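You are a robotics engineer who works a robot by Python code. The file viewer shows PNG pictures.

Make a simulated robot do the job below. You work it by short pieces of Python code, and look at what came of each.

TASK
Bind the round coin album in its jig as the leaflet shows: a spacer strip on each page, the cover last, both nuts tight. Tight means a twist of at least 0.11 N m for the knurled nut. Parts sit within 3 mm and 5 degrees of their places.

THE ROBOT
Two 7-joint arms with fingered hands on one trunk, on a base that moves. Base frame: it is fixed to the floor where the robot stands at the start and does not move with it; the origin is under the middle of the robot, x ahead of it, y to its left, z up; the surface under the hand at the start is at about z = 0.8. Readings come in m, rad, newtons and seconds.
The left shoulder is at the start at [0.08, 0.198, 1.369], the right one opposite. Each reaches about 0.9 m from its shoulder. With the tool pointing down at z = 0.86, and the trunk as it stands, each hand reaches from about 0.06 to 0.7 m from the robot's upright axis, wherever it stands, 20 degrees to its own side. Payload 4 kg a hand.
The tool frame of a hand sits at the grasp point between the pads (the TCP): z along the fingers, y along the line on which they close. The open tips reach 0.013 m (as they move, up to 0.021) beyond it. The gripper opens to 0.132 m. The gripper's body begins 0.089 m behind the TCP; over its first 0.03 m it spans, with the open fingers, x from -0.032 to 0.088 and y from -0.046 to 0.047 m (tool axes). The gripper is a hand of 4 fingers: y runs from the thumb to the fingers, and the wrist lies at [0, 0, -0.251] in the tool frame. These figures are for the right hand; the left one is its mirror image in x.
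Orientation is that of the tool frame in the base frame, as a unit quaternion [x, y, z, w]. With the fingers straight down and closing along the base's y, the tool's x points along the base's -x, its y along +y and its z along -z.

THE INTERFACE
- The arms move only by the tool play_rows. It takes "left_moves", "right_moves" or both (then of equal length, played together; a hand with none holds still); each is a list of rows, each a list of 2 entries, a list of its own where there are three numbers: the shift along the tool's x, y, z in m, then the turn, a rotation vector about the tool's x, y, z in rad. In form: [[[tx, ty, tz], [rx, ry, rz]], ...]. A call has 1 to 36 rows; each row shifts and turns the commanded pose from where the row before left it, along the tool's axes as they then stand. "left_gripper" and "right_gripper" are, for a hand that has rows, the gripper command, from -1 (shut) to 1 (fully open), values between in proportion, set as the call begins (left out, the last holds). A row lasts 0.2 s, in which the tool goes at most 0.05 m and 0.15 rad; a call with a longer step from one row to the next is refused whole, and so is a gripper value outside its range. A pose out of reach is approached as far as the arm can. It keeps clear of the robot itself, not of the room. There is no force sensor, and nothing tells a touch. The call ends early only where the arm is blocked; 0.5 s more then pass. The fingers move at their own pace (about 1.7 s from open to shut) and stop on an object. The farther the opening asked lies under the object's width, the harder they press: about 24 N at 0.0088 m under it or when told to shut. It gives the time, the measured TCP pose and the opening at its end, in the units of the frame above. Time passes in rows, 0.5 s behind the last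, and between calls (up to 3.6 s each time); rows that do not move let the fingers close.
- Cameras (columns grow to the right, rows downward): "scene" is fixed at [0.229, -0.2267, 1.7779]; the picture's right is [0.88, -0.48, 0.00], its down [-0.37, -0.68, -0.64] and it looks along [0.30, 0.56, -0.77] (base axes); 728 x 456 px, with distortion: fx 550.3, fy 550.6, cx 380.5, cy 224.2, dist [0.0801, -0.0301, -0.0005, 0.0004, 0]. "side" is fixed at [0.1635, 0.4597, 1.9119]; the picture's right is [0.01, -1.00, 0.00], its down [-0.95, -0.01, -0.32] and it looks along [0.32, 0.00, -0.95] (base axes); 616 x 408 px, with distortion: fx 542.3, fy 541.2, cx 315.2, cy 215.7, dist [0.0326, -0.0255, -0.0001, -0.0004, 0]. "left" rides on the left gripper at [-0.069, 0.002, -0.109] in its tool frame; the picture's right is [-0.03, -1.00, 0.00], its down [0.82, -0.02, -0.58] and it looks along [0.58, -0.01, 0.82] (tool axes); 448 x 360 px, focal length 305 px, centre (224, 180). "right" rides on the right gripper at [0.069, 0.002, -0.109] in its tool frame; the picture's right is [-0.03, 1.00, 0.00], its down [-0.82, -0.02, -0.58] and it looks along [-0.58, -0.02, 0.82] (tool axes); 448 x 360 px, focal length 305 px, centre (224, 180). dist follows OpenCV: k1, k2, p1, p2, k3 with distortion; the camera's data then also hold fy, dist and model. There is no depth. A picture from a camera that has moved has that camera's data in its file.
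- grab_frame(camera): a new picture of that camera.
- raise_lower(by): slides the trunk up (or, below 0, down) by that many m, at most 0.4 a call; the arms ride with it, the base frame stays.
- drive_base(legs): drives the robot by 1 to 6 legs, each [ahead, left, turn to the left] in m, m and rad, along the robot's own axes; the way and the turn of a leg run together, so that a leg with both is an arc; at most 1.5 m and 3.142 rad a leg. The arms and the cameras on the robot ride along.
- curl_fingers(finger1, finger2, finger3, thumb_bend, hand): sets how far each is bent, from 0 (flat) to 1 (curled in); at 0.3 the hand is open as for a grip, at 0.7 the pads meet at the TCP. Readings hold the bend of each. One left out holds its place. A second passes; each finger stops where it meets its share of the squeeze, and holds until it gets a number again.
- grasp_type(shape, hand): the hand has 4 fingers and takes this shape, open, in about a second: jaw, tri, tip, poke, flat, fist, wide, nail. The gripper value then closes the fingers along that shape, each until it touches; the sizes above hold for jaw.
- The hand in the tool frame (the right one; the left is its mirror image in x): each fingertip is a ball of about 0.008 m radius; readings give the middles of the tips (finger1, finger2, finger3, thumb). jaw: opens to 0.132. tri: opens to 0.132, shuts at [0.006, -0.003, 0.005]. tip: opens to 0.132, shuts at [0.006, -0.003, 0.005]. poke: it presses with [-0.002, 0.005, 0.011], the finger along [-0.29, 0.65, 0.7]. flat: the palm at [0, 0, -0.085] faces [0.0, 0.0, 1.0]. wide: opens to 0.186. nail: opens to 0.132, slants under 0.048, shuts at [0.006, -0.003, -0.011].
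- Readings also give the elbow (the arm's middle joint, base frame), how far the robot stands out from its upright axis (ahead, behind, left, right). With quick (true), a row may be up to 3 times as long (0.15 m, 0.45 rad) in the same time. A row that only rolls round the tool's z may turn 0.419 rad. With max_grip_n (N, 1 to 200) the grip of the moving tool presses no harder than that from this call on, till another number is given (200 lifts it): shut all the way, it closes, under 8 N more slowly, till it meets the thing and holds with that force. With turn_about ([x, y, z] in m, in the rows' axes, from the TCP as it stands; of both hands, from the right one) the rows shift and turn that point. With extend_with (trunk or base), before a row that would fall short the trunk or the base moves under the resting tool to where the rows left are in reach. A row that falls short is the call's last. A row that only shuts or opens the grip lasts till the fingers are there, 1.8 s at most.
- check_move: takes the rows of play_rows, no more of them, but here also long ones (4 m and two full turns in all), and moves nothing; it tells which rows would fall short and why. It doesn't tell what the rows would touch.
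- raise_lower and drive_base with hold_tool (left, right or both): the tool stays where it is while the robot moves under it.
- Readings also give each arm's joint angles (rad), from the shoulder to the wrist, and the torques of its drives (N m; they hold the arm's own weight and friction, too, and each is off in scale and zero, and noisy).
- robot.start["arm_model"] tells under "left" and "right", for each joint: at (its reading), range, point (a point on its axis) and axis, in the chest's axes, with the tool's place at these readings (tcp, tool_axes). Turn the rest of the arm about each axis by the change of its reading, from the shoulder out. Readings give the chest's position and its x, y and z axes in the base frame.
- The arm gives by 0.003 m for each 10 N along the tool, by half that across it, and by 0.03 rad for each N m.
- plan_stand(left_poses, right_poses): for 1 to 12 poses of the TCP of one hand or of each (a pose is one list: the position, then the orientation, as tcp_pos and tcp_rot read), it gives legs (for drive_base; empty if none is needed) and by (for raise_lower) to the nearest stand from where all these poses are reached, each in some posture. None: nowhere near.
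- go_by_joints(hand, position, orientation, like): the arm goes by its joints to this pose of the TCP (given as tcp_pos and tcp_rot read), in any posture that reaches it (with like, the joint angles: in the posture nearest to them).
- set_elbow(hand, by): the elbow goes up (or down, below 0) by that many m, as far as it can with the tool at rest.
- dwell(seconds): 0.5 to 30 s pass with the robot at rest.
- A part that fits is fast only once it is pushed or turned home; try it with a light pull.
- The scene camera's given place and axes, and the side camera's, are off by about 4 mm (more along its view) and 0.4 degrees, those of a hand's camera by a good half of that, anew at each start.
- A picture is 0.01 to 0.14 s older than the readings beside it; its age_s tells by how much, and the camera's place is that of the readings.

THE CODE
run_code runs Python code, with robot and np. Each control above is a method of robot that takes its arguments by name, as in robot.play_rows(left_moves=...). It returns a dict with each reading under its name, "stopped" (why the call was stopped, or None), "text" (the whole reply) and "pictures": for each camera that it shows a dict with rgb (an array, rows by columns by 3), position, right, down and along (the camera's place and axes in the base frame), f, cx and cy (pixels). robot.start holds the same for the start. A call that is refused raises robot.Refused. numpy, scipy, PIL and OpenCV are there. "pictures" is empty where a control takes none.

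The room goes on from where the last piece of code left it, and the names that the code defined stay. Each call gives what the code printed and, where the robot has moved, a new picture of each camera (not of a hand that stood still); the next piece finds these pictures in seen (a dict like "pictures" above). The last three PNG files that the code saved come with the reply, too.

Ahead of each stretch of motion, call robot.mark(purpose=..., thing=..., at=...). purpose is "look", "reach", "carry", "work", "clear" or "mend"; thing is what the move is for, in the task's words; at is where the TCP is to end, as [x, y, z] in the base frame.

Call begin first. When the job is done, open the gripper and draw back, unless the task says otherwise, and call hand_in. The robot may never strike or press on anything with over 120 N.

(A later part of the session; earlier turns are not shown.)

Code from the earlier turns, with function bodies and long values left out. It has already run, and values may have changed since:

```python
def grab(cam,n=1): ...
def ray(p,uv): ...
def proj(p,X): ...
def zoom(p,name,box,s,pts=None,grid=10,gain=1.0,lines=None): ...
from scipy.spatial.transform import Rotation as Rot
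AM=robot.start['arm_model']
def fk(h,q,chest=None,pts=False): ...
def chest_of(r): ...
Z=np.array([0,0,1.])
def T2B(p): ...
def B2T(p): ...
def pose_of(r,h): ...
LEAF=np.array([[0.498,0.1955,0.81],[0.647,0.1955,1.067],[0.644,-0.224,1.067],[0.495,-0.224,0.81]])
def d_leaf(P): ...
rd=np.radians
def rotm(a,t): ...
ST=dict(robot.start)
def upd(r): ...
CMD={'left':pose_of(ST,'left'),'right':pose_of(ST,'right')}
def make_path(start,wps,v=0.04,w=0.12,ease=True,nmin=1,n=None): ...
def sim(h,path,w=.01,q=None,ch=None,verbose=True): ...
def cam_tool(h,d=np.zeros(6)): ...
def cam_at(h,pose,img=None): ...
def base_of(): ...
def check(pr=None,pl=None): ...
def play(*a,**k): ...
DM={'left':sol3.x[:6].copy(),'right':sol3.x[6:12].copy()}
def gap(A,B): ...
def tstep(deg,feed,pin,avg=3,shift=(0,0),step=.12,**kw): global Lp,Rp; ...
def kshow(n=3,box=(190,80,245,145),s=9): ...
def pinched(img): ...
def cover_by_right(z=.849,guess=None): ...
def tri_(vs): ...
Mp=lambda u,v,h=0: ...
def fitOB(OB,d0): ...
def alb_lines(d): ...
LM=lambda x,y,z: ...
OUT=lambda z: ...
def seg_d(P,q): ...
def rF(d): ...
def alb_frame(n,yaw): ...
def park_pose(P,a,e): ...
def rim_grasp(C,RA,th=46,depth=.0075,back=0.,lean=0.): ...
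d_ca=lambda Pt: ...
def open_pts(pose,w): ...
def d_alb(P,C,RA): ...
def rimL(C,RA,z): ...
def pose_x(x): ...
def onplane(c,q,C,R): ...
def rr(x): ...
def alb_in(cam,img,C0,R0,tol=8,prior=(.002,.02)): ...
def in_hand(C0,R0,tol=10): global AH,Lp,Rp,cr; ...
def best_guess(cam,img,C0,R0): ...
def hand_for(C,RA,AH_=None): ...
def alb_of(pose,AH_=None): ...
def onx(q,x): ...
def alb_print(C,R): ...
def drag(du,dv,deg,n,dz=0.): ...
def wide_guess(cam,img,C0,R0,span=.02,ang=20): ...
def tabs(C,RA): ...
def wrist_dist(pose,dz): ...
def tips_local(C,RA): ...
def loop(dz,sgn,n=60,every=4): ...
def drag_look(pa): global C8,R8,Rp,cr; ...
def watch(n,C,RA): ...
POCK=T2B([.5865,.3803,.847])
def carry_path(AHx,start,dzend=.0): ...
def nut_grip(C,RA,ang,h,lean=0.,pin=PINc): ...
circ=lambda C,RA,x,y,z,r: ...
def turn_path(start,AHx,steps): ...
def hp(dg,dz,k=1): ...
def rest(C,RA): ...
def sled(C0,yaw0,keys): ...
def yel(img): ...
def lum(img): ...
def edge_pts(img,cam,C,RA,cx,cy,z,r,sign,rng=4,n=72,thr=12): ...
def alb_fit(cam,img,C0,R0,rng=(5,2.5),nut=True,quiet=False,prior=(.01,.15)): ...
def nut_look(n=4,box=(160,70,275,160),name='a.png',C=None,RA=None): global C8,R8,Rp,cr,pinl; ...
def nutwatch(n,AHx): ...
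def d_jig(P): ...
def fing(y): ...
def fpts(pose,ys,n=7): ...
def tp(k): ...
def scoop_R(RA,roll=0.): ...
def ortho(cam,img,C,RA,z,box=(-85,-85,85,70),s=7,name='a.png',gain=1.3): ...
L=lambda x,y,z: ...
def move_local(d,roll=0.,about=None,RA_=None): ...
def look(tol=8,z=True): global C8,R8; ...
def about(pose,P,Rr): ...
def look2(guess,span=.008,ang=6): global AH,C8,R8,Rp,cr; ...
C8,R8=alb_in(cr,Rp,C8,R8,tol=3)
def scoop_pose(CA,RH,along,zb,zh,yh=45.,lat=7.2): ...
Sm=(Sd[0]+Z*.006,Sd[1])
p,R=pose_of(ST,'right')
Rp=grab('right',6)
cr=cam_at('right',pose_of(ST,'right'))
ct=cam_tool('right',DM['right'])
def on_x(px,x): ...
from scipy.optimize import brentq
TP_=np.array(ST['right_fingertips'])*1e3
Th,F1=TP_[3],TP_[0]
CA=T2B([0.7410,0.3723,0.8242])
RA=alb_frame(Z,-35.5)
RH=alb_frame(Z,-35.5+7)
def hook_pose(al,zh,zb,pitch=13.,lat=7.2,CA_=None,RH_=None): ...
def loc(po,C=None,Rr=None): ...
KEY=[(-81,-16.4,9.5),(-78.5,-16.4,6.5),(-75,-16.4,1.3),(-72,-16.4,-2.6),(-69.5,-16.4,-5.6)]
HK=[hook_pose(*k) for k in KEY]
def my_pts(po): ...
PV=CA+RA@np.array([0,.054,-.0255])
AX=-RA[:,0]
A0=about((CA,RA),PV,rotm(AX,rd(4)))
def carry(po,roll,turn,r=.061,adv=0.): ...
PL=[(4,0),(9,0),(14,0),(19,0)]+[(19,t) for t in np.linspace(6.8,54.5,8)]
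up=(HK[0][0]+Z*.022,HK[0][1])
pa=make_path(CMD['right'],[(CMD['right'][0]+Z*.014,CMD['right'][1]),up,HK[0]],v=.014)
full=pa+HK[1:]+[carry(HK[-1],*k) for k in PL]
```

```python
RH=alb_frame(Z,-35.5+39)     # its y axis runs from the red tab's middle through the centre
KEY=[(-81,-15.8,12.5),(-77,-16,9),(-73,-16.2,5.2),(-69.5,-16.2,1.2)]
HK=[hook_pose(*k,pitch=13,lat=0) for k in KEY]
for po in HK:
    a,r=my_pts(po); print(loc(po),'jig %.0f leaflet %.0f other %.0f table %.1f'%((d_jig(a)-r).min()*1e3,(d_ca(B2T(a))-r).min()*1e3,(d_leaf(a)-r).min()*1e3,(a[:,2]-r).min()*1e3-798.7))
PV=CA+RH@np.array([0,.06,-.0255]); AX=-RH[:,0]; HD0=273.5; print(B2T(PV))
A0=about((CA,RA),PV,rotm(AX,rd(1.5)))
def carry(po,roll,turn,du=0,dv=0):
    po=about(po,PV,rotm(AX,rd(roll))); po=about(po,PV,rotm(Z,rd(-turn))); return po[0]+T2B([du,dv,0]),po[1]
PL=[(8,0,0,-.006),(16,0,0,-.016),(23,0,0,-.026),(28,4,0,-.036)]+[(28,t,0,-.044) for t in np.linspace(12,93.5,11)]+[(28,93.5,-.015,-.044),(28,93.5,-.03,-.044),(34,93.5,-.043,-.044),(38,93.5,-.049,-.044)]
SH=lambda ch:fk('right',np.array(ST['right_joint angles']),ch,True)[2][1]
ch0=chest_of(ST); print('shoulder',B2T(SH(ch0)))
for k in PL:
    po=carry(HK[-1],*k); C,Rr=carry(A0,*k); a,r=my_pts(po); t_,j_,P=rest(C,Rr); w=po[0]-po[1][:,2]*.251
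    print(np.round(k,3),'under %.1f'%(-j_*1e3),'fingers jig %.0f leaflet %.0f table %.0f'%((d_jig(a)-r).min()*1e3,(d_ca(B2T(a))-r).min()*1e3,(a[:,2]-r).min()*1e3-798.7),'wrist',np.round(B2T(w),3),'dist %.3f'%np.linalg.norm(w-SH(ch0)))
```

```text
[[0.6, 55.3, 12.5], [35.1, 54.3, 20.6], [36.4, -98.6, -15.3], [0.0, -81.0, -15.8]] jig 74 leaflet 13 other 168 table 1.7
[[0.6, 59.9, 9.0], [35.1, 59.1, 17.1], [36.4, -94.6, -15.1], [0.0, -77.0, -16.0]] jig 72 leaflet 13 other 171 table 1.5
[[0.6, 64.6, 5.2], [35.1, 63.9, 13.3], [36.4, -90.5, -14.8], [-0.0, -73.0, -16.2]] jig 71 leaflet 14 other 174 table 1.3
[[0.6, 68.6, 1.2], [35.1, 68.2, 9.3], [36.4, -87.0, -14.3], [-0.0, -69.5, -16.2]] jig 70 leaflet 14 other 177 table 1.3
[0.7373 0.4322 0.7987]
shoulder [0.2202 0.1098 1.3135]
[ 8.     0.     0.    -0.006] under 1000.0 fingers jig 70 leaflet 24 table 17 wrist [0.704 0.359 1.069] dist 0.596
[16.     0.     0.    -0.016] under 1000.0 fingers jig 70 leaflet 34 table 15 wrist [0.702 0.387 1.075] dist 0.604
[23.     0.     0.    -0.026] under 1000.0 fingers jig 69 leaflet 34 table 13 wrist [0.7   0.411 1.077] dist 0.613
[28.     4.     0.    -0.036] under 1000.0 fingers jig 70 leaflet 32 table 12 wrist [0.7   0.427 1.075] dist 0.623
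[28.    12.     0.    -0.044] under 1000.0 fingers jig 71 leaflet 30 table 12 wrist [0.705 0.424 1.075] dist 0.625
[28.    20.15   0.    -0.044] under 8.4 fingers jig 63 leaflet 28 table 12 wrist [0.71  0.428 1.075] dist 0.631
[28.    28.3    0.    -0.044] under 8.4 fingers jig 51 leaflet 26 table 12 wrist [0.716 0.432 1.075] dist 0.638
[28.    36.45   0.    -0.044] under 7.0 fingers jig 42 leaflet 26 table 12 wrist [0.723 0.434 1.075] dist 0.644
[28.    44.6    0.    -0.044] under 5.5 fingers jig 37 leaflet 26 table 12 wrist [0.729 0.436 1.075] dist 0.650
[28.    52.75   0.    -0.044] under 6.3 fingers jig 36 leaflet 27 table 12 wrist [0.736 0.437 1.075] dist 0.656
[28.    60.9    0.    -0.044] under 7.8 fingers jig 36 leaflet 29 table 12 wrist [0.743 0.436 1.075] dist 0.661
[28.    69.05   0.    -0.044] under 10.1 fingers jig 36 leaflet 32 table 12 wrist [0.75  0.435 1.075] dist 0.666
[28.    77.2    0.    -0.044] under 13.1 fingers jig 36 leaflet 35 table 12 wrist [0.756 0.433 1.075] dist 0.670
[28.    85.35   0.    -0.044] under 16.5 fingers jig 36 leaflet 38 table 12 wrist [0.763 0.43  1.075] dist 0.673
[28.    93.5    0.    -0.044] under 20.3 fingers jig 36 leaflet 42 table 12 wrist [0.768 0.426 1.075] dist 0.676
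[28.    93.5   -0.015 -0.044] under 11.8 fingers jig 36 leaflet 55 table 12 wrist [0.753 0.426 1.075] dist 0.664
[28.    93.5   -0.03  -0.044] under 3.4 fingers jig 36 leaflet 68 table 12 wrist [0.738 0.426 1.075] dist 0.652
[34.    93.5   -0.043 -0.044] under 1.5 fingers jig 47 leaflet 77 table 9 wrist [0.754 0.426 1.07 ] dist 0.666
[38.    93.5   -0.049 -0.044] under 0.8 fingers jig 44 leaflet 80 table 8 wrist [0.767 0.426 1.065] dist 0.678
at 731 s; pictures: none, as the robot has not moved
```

```python
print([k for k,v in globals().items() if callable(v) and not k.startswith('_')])
ch1=(ch0[0]+T2B([.05,0,0]),ch0[1])
up=(HK[0][0]+Z*.04,HK[0][1])
full=[up]+HK+[carry(HK[-1],*k) for k in PL]
sim('right',full,w=.1,ch=ch1)
for th in(0,60,120): 
    po=rim_grasp(POCK,alb_frame(Z,-60+th),57,.0055); sim('right',make_path(full[-1],[po]),w=.12,ch=ch1)
print(LEAF); print(np.round(B2T(np.array(ST['left_tcp_pos'])),3),np.round(B2T(np.array(ST['left_elbow'])),3),np.round(B2T(np.array(ST['right_elbow'])),3))
```

```text
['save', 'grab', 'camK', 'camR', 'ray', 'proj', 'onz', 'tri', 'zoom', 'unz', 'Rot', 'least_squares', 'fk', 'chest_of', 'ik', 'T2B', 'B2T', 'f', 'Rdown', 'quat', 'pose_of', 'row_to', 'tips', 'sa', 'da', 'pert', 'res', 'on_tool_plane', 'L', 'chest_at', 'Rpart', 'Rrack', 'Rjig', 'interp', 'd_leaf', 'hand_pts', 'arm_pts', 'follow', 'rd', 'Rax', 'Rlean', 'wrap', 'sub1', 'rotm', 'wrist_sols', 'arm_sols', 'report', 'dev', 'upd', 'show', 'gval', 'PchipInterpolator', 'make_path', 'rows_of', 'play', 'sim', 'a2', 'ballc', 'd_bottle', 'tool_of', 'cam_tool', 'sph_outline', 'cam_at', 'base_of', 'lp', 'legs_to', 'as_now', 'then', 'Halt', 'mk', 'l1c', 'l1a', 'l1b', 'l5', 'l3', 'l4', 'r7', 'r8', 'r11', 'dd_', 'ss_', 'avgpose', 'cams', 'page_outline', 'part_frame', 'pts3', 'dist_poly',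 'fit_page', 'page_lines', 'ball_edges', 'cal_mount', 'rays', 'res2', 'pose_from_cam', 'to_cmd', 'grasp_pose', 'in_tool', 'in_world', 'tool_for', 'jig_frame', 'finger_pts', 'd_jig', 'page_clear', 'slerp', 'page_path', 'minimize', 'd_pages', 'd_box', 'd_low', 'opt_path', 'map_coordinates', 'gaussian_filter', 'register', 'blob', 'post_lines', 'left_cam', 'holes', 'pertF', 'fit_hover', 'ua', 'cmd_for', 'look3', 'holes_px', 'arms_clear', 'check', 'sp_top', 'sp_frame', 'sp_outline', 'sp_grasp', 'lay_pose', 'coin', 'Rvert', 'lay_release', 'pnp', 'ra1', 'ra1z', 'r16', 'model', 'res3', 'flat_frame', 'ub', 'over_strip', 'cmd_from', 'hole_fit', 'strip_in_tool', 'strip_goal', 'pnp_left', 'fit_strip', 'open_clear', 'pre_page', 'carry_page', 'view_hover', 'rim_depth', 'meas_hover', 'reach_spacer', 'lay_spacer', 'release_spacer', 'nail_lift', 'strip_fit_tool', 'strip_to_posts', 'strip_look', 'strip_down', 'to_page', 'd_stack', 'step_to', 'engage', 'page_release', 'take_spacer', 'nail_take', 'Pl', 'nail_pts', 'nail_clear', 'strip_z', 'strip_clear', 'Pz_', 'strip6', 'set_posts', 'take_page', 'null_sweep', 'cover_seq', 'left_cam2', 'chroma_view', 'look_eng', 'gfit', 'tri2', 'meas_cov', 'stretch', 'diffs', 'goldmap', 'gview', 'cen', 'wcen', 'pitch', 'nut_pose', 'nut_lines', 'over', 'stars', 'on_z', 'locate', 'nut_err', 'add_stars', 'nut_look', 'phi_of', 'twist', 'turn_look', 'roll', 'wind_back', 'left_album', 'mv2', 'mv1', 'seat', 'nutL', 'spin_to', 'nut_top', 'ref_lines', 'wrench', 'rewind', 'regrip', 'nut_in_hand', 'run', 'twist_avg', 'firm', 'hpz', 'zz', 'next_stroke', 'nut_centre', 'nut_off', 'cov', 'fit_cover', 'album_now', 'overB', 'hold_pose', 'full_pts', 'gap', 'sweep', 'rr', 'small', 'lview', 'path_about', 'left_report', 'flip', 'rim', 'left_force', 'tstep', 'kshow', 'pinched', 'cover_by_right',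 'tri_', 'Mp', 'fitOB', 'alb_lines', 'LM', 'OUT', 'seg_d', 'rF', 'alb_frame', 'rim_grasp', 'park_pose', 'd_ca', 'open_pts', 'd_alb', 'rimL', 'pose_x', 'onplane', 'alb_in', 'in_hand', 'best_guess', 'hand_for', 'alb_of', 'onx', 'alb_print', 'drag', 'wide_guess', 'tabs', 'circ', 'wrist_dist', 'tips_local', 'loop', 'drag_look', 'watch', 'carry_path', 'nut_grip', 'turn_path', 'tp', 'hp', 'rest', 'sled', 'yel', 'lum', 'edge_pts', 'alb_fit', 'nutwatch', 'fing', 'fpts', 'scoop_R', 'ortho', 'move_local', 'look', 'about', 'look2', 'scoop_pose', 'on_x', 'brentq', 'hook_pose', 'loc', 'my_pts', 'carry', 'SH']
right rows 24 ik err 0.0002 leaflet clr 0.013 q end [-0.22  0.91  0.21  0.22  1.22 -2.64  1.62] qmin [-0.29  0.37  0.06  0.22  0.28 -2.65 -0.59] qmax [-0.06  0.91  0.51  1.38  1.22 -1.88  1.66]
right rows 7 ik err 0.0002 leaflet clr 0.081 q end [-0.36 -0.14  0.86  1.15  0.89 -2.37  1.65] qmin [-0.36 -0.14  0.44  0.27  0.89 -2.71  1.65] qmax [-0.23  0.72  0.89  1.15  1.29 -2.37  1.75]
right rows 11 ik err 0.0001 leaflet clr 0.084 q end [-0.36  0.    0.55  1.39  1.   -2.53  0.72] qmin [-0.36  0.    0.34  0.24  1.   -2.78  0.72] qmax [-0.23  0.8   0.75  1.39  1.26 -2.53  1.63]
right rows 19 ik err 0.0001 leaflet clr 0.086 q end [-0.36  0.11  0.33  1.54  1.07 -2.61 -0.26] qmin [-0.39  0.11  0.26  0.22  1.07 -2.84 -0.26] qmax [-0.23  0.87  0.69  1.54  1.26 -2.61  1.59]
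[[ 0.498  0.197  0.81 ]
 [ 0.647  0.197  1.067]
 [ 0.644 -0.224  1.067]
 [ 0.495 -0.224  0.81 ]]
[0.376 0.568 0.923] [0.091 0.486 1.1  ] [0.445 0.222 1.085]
at 731 s; pictures: none, as the robot has not moved
```

```python
for du,dv,dz,dh in[(.05,0,0,0),(.04,.02,0,0),(.035,.035,0,0),(.03,.03,0,.05),(.02,.02,0,.12),(.05,.03,.02,0)]:
    Rz=rotm(Z,dh); ch=(ch0[0]+T2B([du,dv,dz]),Rz@ch0[1]); Q,cl,w_=sim('right',full,w=.1,ch=ch,verbose=False)
    print((du,dv,dz,dh),'clear %.3f'%cl,'max wrist dist %.3f'%max(np.linalg.norm(p-R[:,2]*.251-SH(ch)) for p,R in full),'q6 min %.2f'%Q[:,5].min())
print(np.round(np.array(AM['right']['range']),2))
```

```text
(0.05, 0, 0, 0) clear 0.013 max wrist dist 0.639 q6 min -2.65
(0.04, 0.02, 0, 0) clear 0.018 max wrist dist 0.637 q6 min -2.68
(0.035, 0.035, 0, 0) clear 0.022 max wrist dist 0.634 q6 min -2.72
(0.03, 0.03, 0, 0.05) clear 0.023 max wrist dist 0.631 q6 min -2.73
(0.02, 0.02, 0, 0.12) clear 0.023 max wrist dist 0.630 q6 min -2.74
(0.05, 0.03, 0.02, 0) clear 0.021 max wrist dist 0.633 q6 min -2.71
[[-1.87  1.87]
 [-1.15  2.16]
 [-0.45  1.66]
 [ 0.03  2.57]
 [-2.86  2.86]
 [-2.86  2.86]
 [-3.    3.  ]]
at 731 s; pictures: none, as the robot has not moved
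```

```python
p,R=CMD['right']; D=T2B([.04,.025,0])
Hp=(up[0]-D+T2B([0,.012,.005]),up[1])
pa=make_path((p,R),[(p+Z*.03,R),Hp],v=.02,w=.14); sim('right',pa,w=.1)
for po in pa+[(Hp[0]+D,Hp[1])]:
    a,r=my_pts(po); print('%.0f/%.0f'%((a[:,2]-r).min()*1e3-824,(d_ca(B2T(a))-r).min()*1e3),end=' ')
robot.mark(purpose='mend',thing='coin album',at=(Hp[0]+D).tolist())
play(right=pa)
b0,bR0=base_of(); l=bR0.T@D
r=upd(robot.drive_base(legs=[[float(l[0]),float(l[1]),0.]])); print(r['text'][:200])
b1,bR1=base_of(); print(B2T(b1-b0),ST['robot x, y, heading'])
for h in('right','left'):
    if h in CMD and CMD[h] is not None:
        p,R=CMD[h]; CMD[h]=(b1+bR1@bR0.T@(p-b0),bR1@bR0.T@R); pm,Rm=pose_of(ST,h); print(h,np.round(B2T(pm-CMD[h][0])*1e3,1),np.round(Rot.from_matrix(Rm@CMD[h][1].T).as_rotvec()*1e3))
look2([(CA,RA)],span=.012,ang=3)
```

```text
right rows 7 ik err 0.0001 leaflet clr 0.031 q end [-0.03  0.39  0.16  1.38  0.73 -2.06 -0.53] qmin [-0.12  0.39  0.05  0.9   0.68 -2.18 -0.53] qmax [-0.03  0.71  0.16  1.38  0.73 -2.06  0.14]
-6/31 11/40 15/54 18/67 20/80 22/74 21/69 21/35 right n 7 err mm [-0.4  0.9  2. ] mrad [-1. -7.  0.] w 0.1247 q [-0.028, 0.368, 0.176, 1.403, 0.744, -2.084, -0.513] t 733.5
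time: 735.1
left_tcp_pos: [0.2619, 0.6777, 0.9215]
left_tcp_rot: [0.984, -0.177, -0.004, 0.002]
left_grip_width: 0.0294
left_shape: jaw
left_bend: [0.61, 0.61, 0.61, 0.61]
left_fingertips: [[-0.0181, 
[0.043 0.027 0.   ] [0.0479, 0.3162, 0.59]
right [-3.  -4.   0.4] [-1. -6. -9.]
left [ 0.1 -3.4 -2. ] [-4.  3. -9.]
735.1 [0.02, 0.01, 0.43, 0.43] [[0.0177, 0.1022, -0.0129], [-0.0177, 0.1028, -0.0131], [-0.0181, -0.0532, 0.0047], [0.0176, -0.0362, -0.0022]] [-0.18 18.33 12.03 10.26  0.04 -0.04  0.07]
13 stars, rms px 0.11 moved mm [-0.  0.  0.] deg [-0.  0. -0.]
album centre [0.7388 0.3728 0.825 ] yaw -35.7 normal [0.007 0.005 1.   ]
tilt 0.5 pivot [0.7702 0.4165 0.7991]
[[-41.3, 55.4, 57.0], [-14.0, 76.2, 65.5], [83.8, -41.3, 29.4], [44.6, -50.2, 29.8]]
at 735 s; pictures: scene, right, left, side, a.png
```

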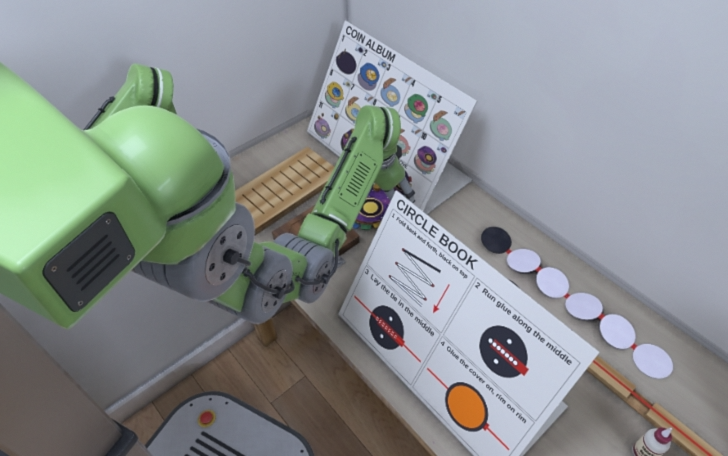

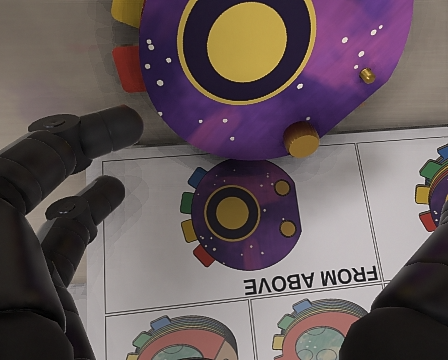

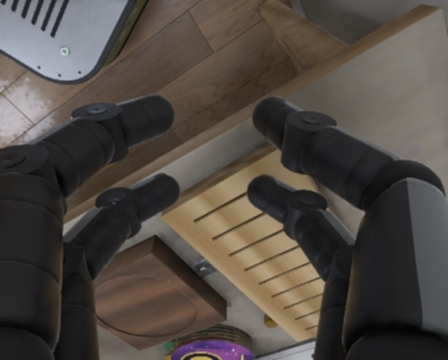

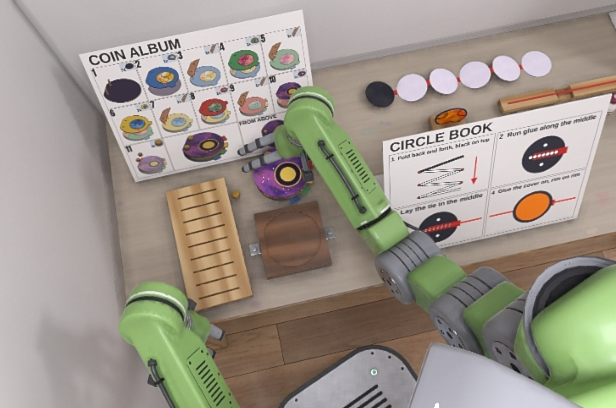

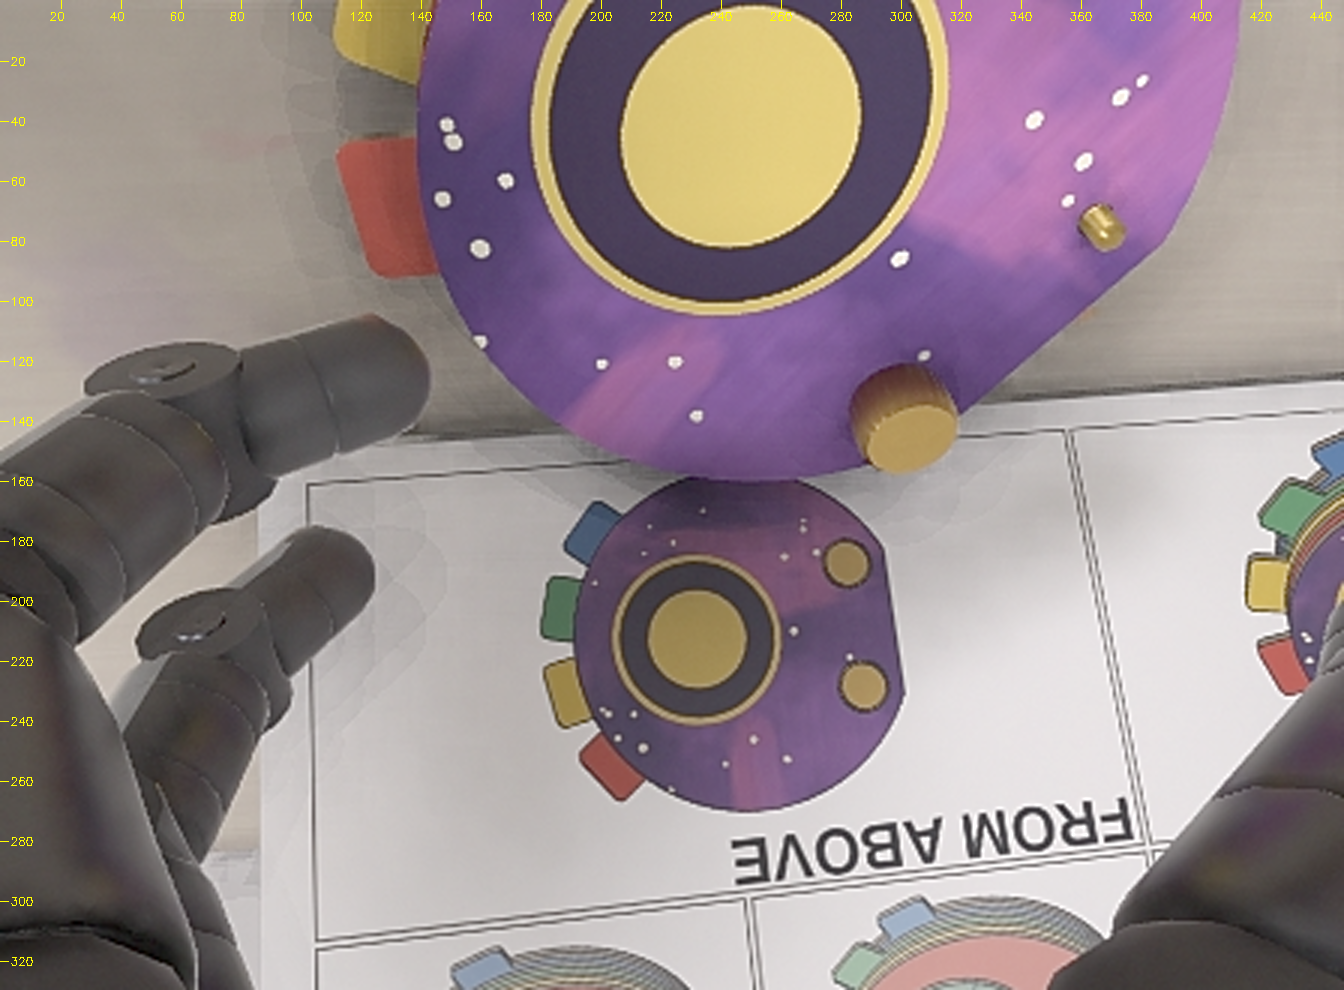

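```python
for h in('right','left'): CMD[h]=about(CMD[h],b1,rotm(Z,-.009))
TP_=np.array(ST['right_fingertips'])*1e3; Th,F1=TP_[3],TP_[0]
CA=T2B([0.7395,0.3727,0.8245]); RA=alb_frame(Z,-35.6); RH=alb_frame(Z,-35.6+39)
E0=hook_pose(-82.5,-12,15.5,pitch=14,lat=0); print(loc(E0))
pa=make_path(CMD['right'],[(E0[0]+Z*.028,E0[1]),E0],v=.014); sim('right',pa,w=.1)
robot.mark(purpose='mend',thing='coin album',at=E0[0].tolist())
play(right=pa)
look2([(CA,RA)],span=.006,ang=3)
TP_=np.array(ST['right_fingertips'])*1e3; RH8=R8@rotm(Z,rd(39)); print(loc(pose_of(ST,'right'),C8,RH8))
ortho(cr,Rp,C8,RH8,-5.1,box=(-50,-100,50,-50),s=10,name='b.png')
```

```text
[[-0.1, 53.6, 15.5], [34.2, 52.4, 24.2], [36.0, -100.3, -12.3], [-0.0, -82.5, -12.0]]
right rows 5 ik err 0.0001 leaflet clr 0.019 q end [-0.    0.34  0.11  1.39  0.66 -1.91 -0.63] qmin [-0.02  0.34  0.11  1.39  0.66 -2.07 -0.63] qmax [-0.    0.37  0.17  1.42  0.74 -1.91 -0.53]
right n 5 err mm [-3.7  1.1  1.1] mrad [-5. -1.  3.] w 0.1236 q [-0.007, 0.328, 0.124, 1.395, 0.66, -1.92, -0.625] t 737.4
737.4 [0.02, 0.01, 0.43, 0.44] [[0.0177, 0.1022, -0.0129], [-0.0177, 0.1028, -0.0131], [-0.0181, -0.0532, 0.0047], [0.0176, -0.0362, -0.0022]] [ 0.15 17.93 11.86  9.57 -0.07  0.05  0.05]
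14 stars, rms px 0.14 moved mm [0. 0. 0.] deg [ 0. -0. -0.]
album centre [0.7408 0.3725 0.824 ] yaw -35.4 normal [0.009 0.    1.   ]
tilt 0.5 pivot [0.7718 0.4165 0.7982]
[[-38.8, 39.7, 16.5], [-11.5, 60.3, 25.6], [86.3, -57.2, -10.0], [47.1, -66.0, -10.2]]
[[-5.2, 55.3, 16.5], [29.0, 54.2, 25.6], [31.0, -98.8, -10.0], [-5.0, -81.0, -10.2]]
at 737 s; pictures: scene, right, side, a.png, b.png
```

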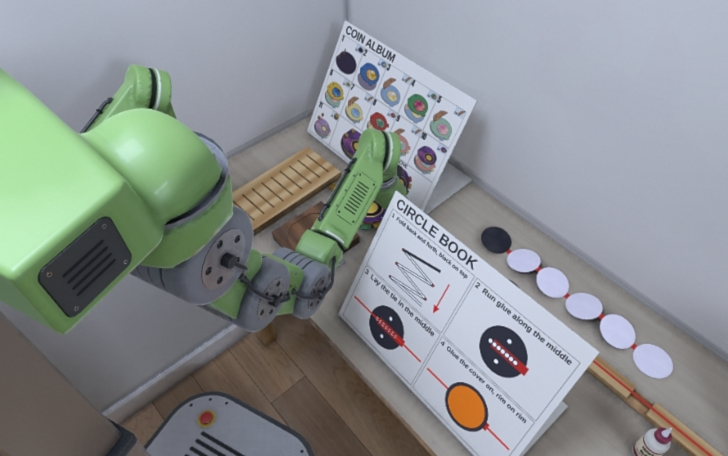

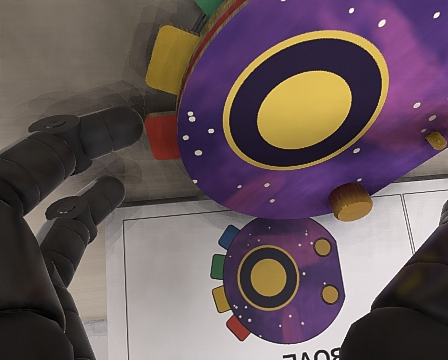

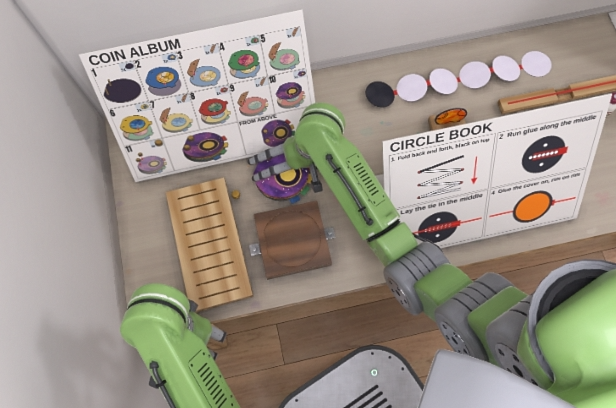

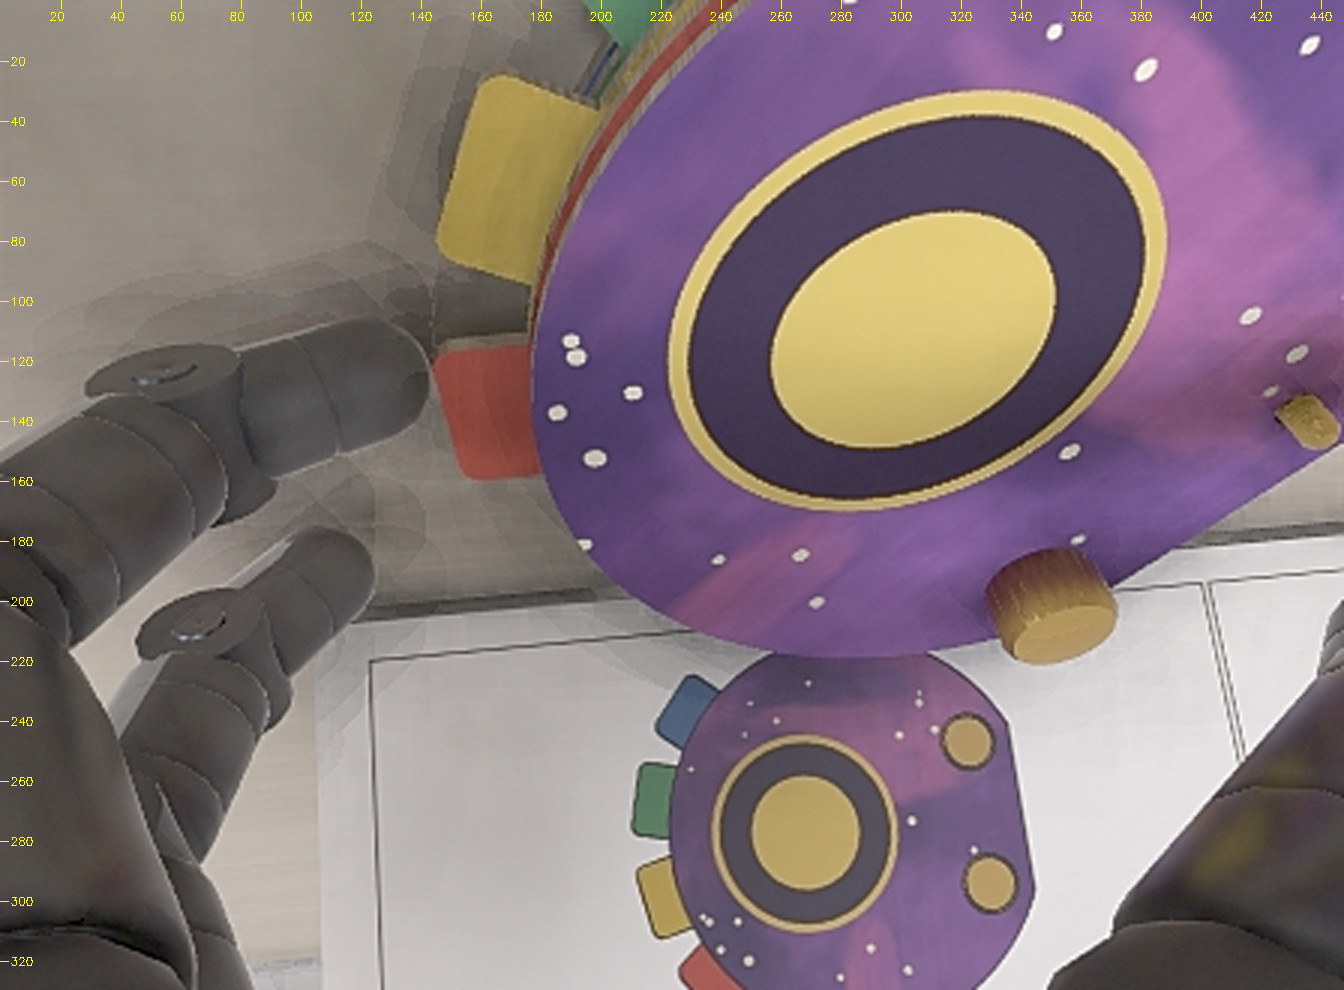

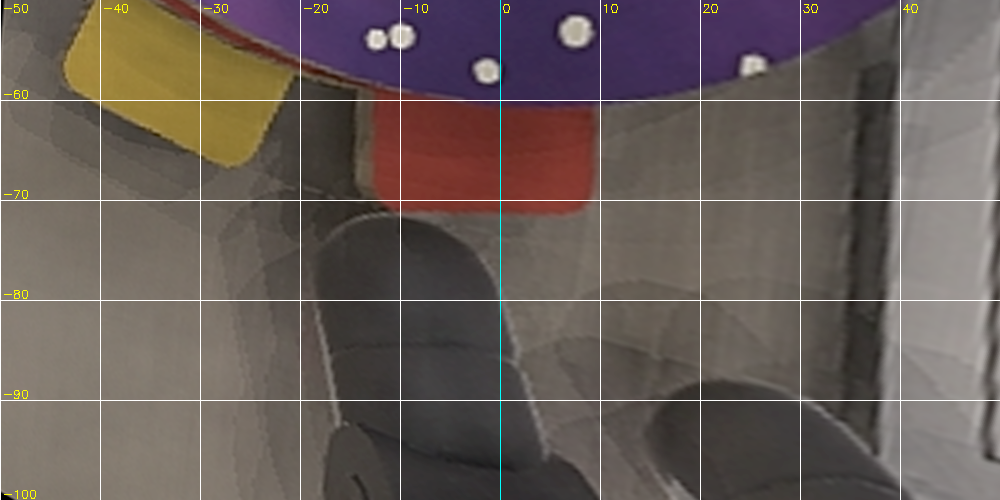

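```python
Th,F1=TP_[3],TP_[0]; CA=C8.copy(); RA=alb_frame(Z,-35.4); RH=alb_frame(Z,-35.4+39)
now=pose_of(ST,'right'); off=(CMD['right'][0]-now[0])*np.array([1,1,1]); dR=CMD['right'][1]@now[1].T
off=off-T2B([.001,0,0])
def cm(po): return po[0]+off,dR@po[1]
KEY=[(-81,-14.5,13),(-78.5,-16,10),(-75,-16.3,6.8),(-72,-16.3,3.8),(-69.5,-16.3,1.2)]
HK=[hook_pose(*k,pitch=15,lat=.5) for k in KEY]
for po in HK: print(loc(po))
robot.mark(purpose='mend',thing='coin album',at=HK[-1][0].tolist())
play(right=[cm(po) for po in HK])
def lookH(g,span=.006,ang=3):
    global TP_,RH8
    look2(g,span=span,ang=ang); TP_=np.array(ST['right_fingertips'])*1e3; RH8=R8@rotm(Z,rd(39)); print('hook frame',loc(pose_of(ST,'right'),C8,RH8))
lookH([(CA,RA)])
```

```text
[[0.4, 55.1, 13.0], [34.6, 53.8, 22.2], [36.4, -98.9, -14.2], [0.5, -81.0, -14.5]]
[[0.4, 57.9, 10.0], [34.6, 56.7, 19.3], [36.4, -96.4, -15.5], [0.5, -78.5, -16.0]]
[[0.4, 61.9, 6.8], [34.6, 60.9, 16.1], [36.4, -92.9, -15.4], [0.5, -75.0, -16.3]]
[[0.4, 65.4, 3.8], [34.6, 64.6, 13.1], [36.4, -89.9, -15.0], [0.5, -72.0, -16.3]]
[[0.4, 68.2, 1.2], [34.6, 67.6, 10.5], [36.4, -87.3, -14.7], [0.5, -69.5, -16.3]]
right n 5 err mm [-2.3 -0.8  2.2] mrad [ -4. -10.  -0.] w 0.1236 q [-0.066, 0.363, 0.103, 1.346, 0.546, -1.869, -0.604] t 738.9
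738.9 [0.01, 0.01, 0.46, 0.43] [[0.0184, 0.1021, -0.013], [-0.0177, 0.1028, -0.0131], [-0.0179, -0.0471, 0.0047], [0.0182, -0.0353, -0.0029]] [-0.47 16.15 10.54  8.28  0.11  0.11 -0.02]
13 stars, rms px 0.15 moved mm [0. 0. 0.] deg [0. 0. 0.]
album centre [0.7402 0.3752 0.8239] yaw -34.5 normal [0.009 0.002 1.   ]
tilt 0.5 pivot [0.7705 0.4197 0.7981]
[[-38.7, 50.3, 2.2], [-11.1, 71.2, 12.2], [82.1, -44.9, -13.0], [45.5, -57.4, -14.9]]
hook frame [[1.5, 63.5, 2.2], [36.2, 62.3, 12.2], [35.6, -86.5, -13.0], [-0.7, -73.2, -14.9]]
at 739 s; pictures: scene, right, side, a.png
```

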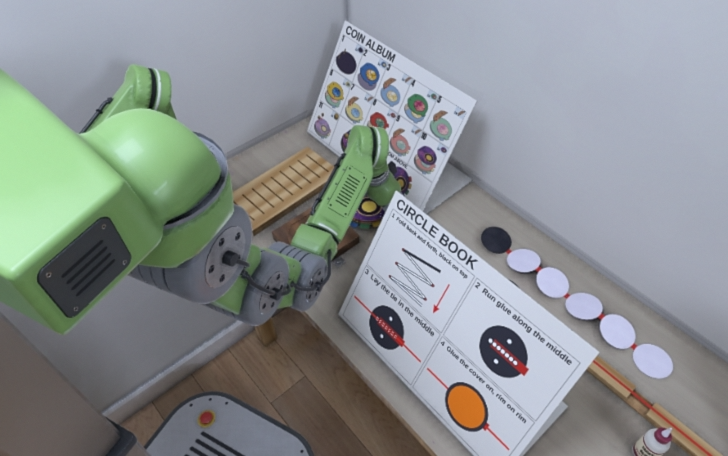

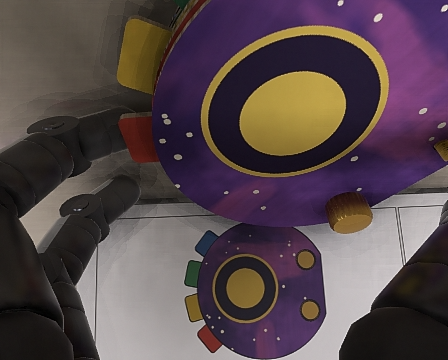

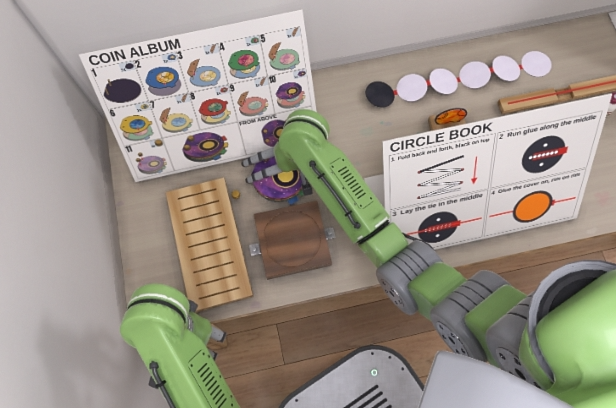

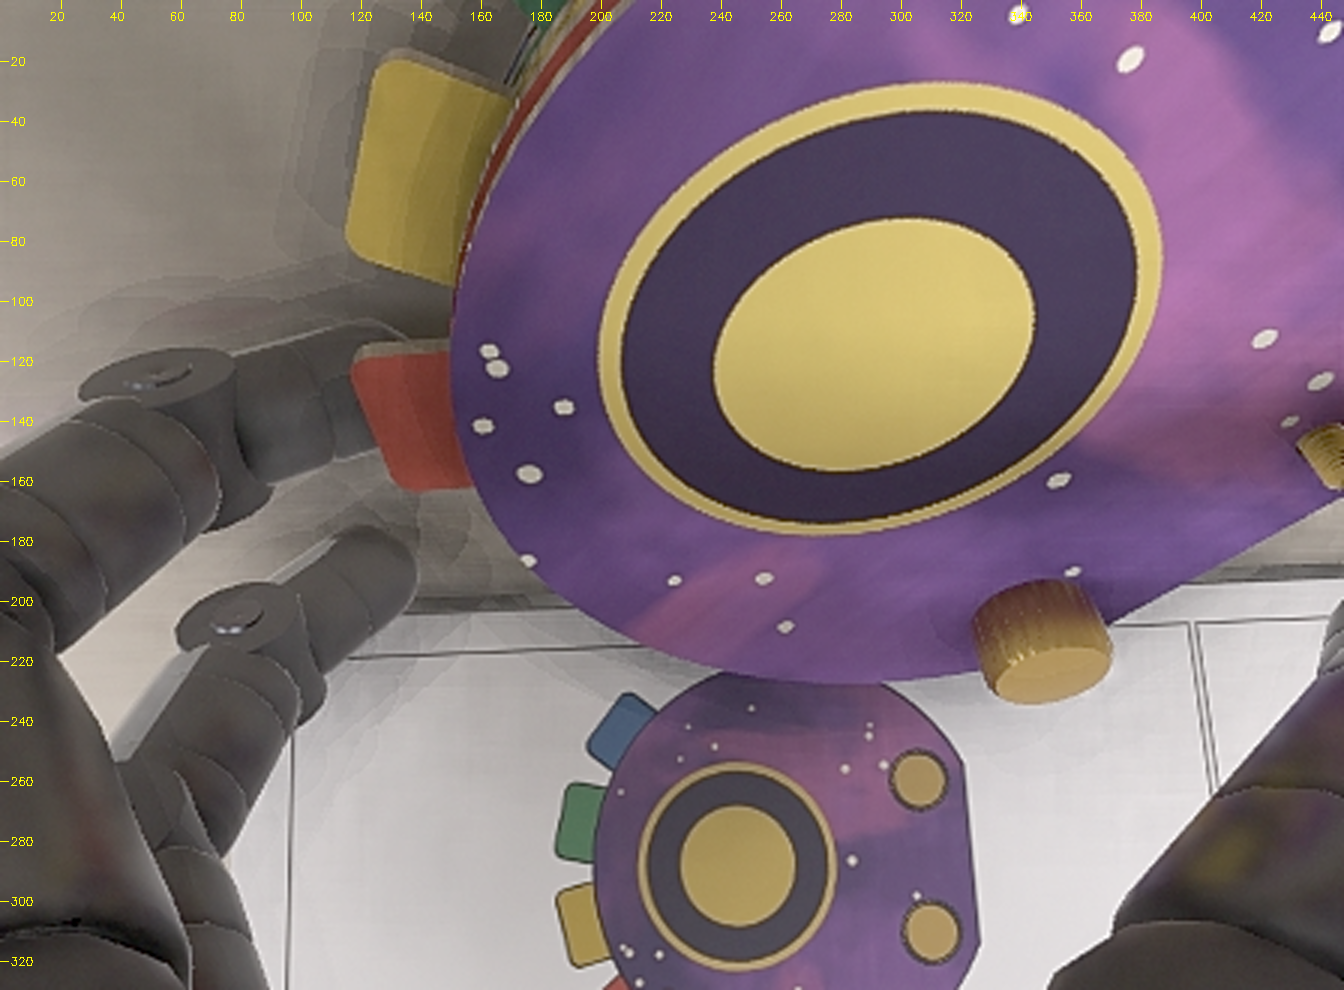

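```python
CA=C8.copy(); RA=alb_frame(Z,-34.5); RH=alb_frame(Z,-34.5+39)
PV=CA+RH@np.array([0,.06,-.0255]); AX=-RH[:,0]
B0=CMD['right']; thw=B0[0]+B0[1]@TP_[3]*1e-3
B1=about(B0,thw,rotm(AX,rd(.8))); B1=(B1[0]+RH[:,1]*.001,B1[1])
pa=[about(B1,PV,rotm(AX,rd(a))) for a in(1,3,6,9)]
robot.mark(purpose='mend',thing='coin album',at=pa[-1][0].tolist())
play(right=pa)
lookH([about((CA,RA),PV,rotm(AX,rd(a))) for a in(0,9)])
```

```text
right n 4 err mm [-4.3 -0.2  0.3] mrad [-3. -8.  1.] w 0.1286 q [-0.154, 0.414, 0.113, 1.29, 0.428, -1.976, -0.513] t 740.4
740.4 [0.02, 0.01, 0.43, 0.4] [[0.0174, 0.1024, -0.0129], [-0.0177, 0.1028, -0.0131], [-0.018, -0.0527, 0.0055], [0.0181, -0.0411, -0.0002]] [-0.08 19.05 11.35 10.19 -0.36 -0.06 -0.01]
11 stars, rms px 0.14 moved mm [ 0. -0.  0.] deg [0. 0. 0.]
album centre [0.7363 0.3753 0.823 ] yaw -32.8 normal [0.008 0.003 1.   ]
tilt 0.5 pivot [0.7654 0.4206 0.7972]
[[-38.3, 57.6, -1.4], [-11.6, 78.2, 8.4], [82.8, -46.8, 8.5], [46.8, -58.6, 2.7]]
hook frame [[6.5, 68.9, -1.4], [40.2, 68.1, 8.4], [34.9, -88.4, 8.5], [-0.5, -75.0, 2.7]]
at 740 s; pictures: scene, right, side, a.png
```

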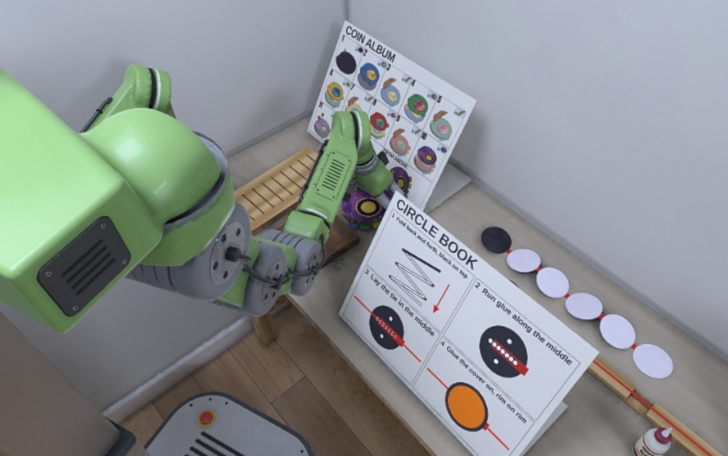

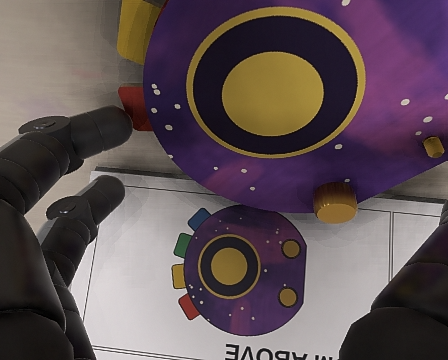

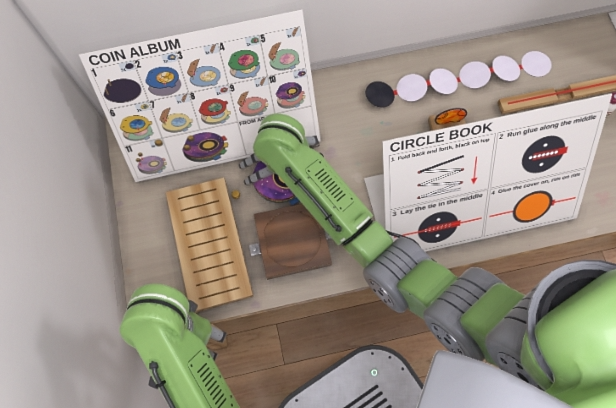

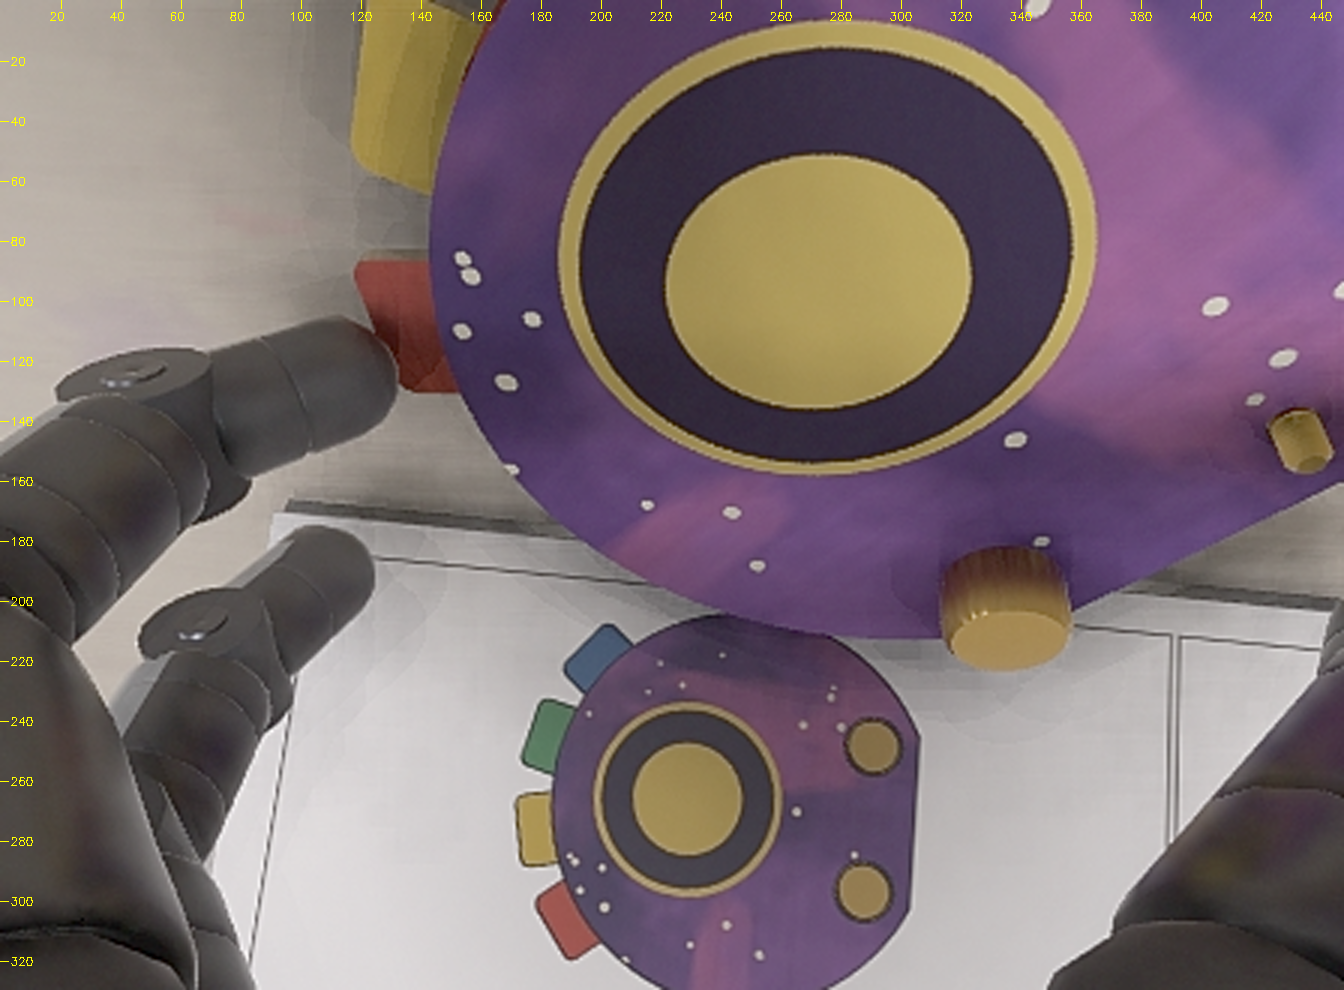

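```python
CA=C8.copy(); CA[2]=.824; RA=alb_frame(Z,-32.8); RH=alb_frame(Z,-32.8+39)
p,R=CMD['right']
Hh=(CA+RH@np.array([.016,-.040,.036]),scoop_R(RH,-4))
pa=make_path((p,R),[(p+Z*.016,R),Hh],v=.016,w=.12); sim('right',pa,w=.1)
robot.mark(purpose='mend',thing='coin album',at=Hh[0].tolist())
play(right=pa)
upd(robot.curl_fingers(finger3=.8,thumb_bend=.8,hand='right')); print(ST['right_bend'],ST['right_fingertips'])
upd(robot.dwell(seconds=1.5))
lookH([(CA,RA)])
```

```text
right rows 5 ik err 0.0001 leaflet clr 0.026 q end [-0.01  0.56  0.17  1.11  0.91 -2.3  -0.47] qmin [-0.15  0.44  0.12  1.11  0.44 -2.3  -0.51] qmax [-0.01  0.56  0.17  1.27  0.91 -1.99 -0.47]
right n 5 err mm [-3.2  0.5  1.5] mrad [ 1. -7.  5.] w 0.1282 q [-0.014, 0.518, 0.199, 1.141, 0.923, -2.321, -0.454] t 741.8
[0.02, 0.01, 0.62, 0.85] [[0.0174, 0.1024, -0.0129], [-0.0177, 0.1028, -0.0131], [-0.0172, -0.0227, 0.002], [0.0199, 0.0002, -0.0069]]
744.6 [0.02, 0.01, 0.79, 0.81] [[0.0174, 0.1024, -0.0129], [-0.0177, 0.1028, -0.0131], [-0.0191, 0.0069, -0.0077], [0.0193, 0.0092, -0.0055]] [ 0.13 20.69 12.52  9.72 -0.02 -0.02  0.06]
14 stars, rms px 0.12 moved mm [ 0. -0. -0.] deg [0. 0. 0.]
album centre [0.737  0.3768 0.8244] yaw -32.7 normal [0.012 0.001 1.   ]
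tilt 0.7 pivot [0.7659 0.4222 0.7985]
[[-43.0, 43.1, 56.8], [-16.0, 65.5, 57.7], [45.4, -7.4, 45.9], [14.1, -29.7, 43.1]]
hook frame [[-6.3, 60.6, 56.8], [28.8, 61.0, 57.7], [30.6, -34.3, 45.9], [-7.8, -31.9, 43.1]]
at 745 s; pictures: scene, right, side, a.png
```

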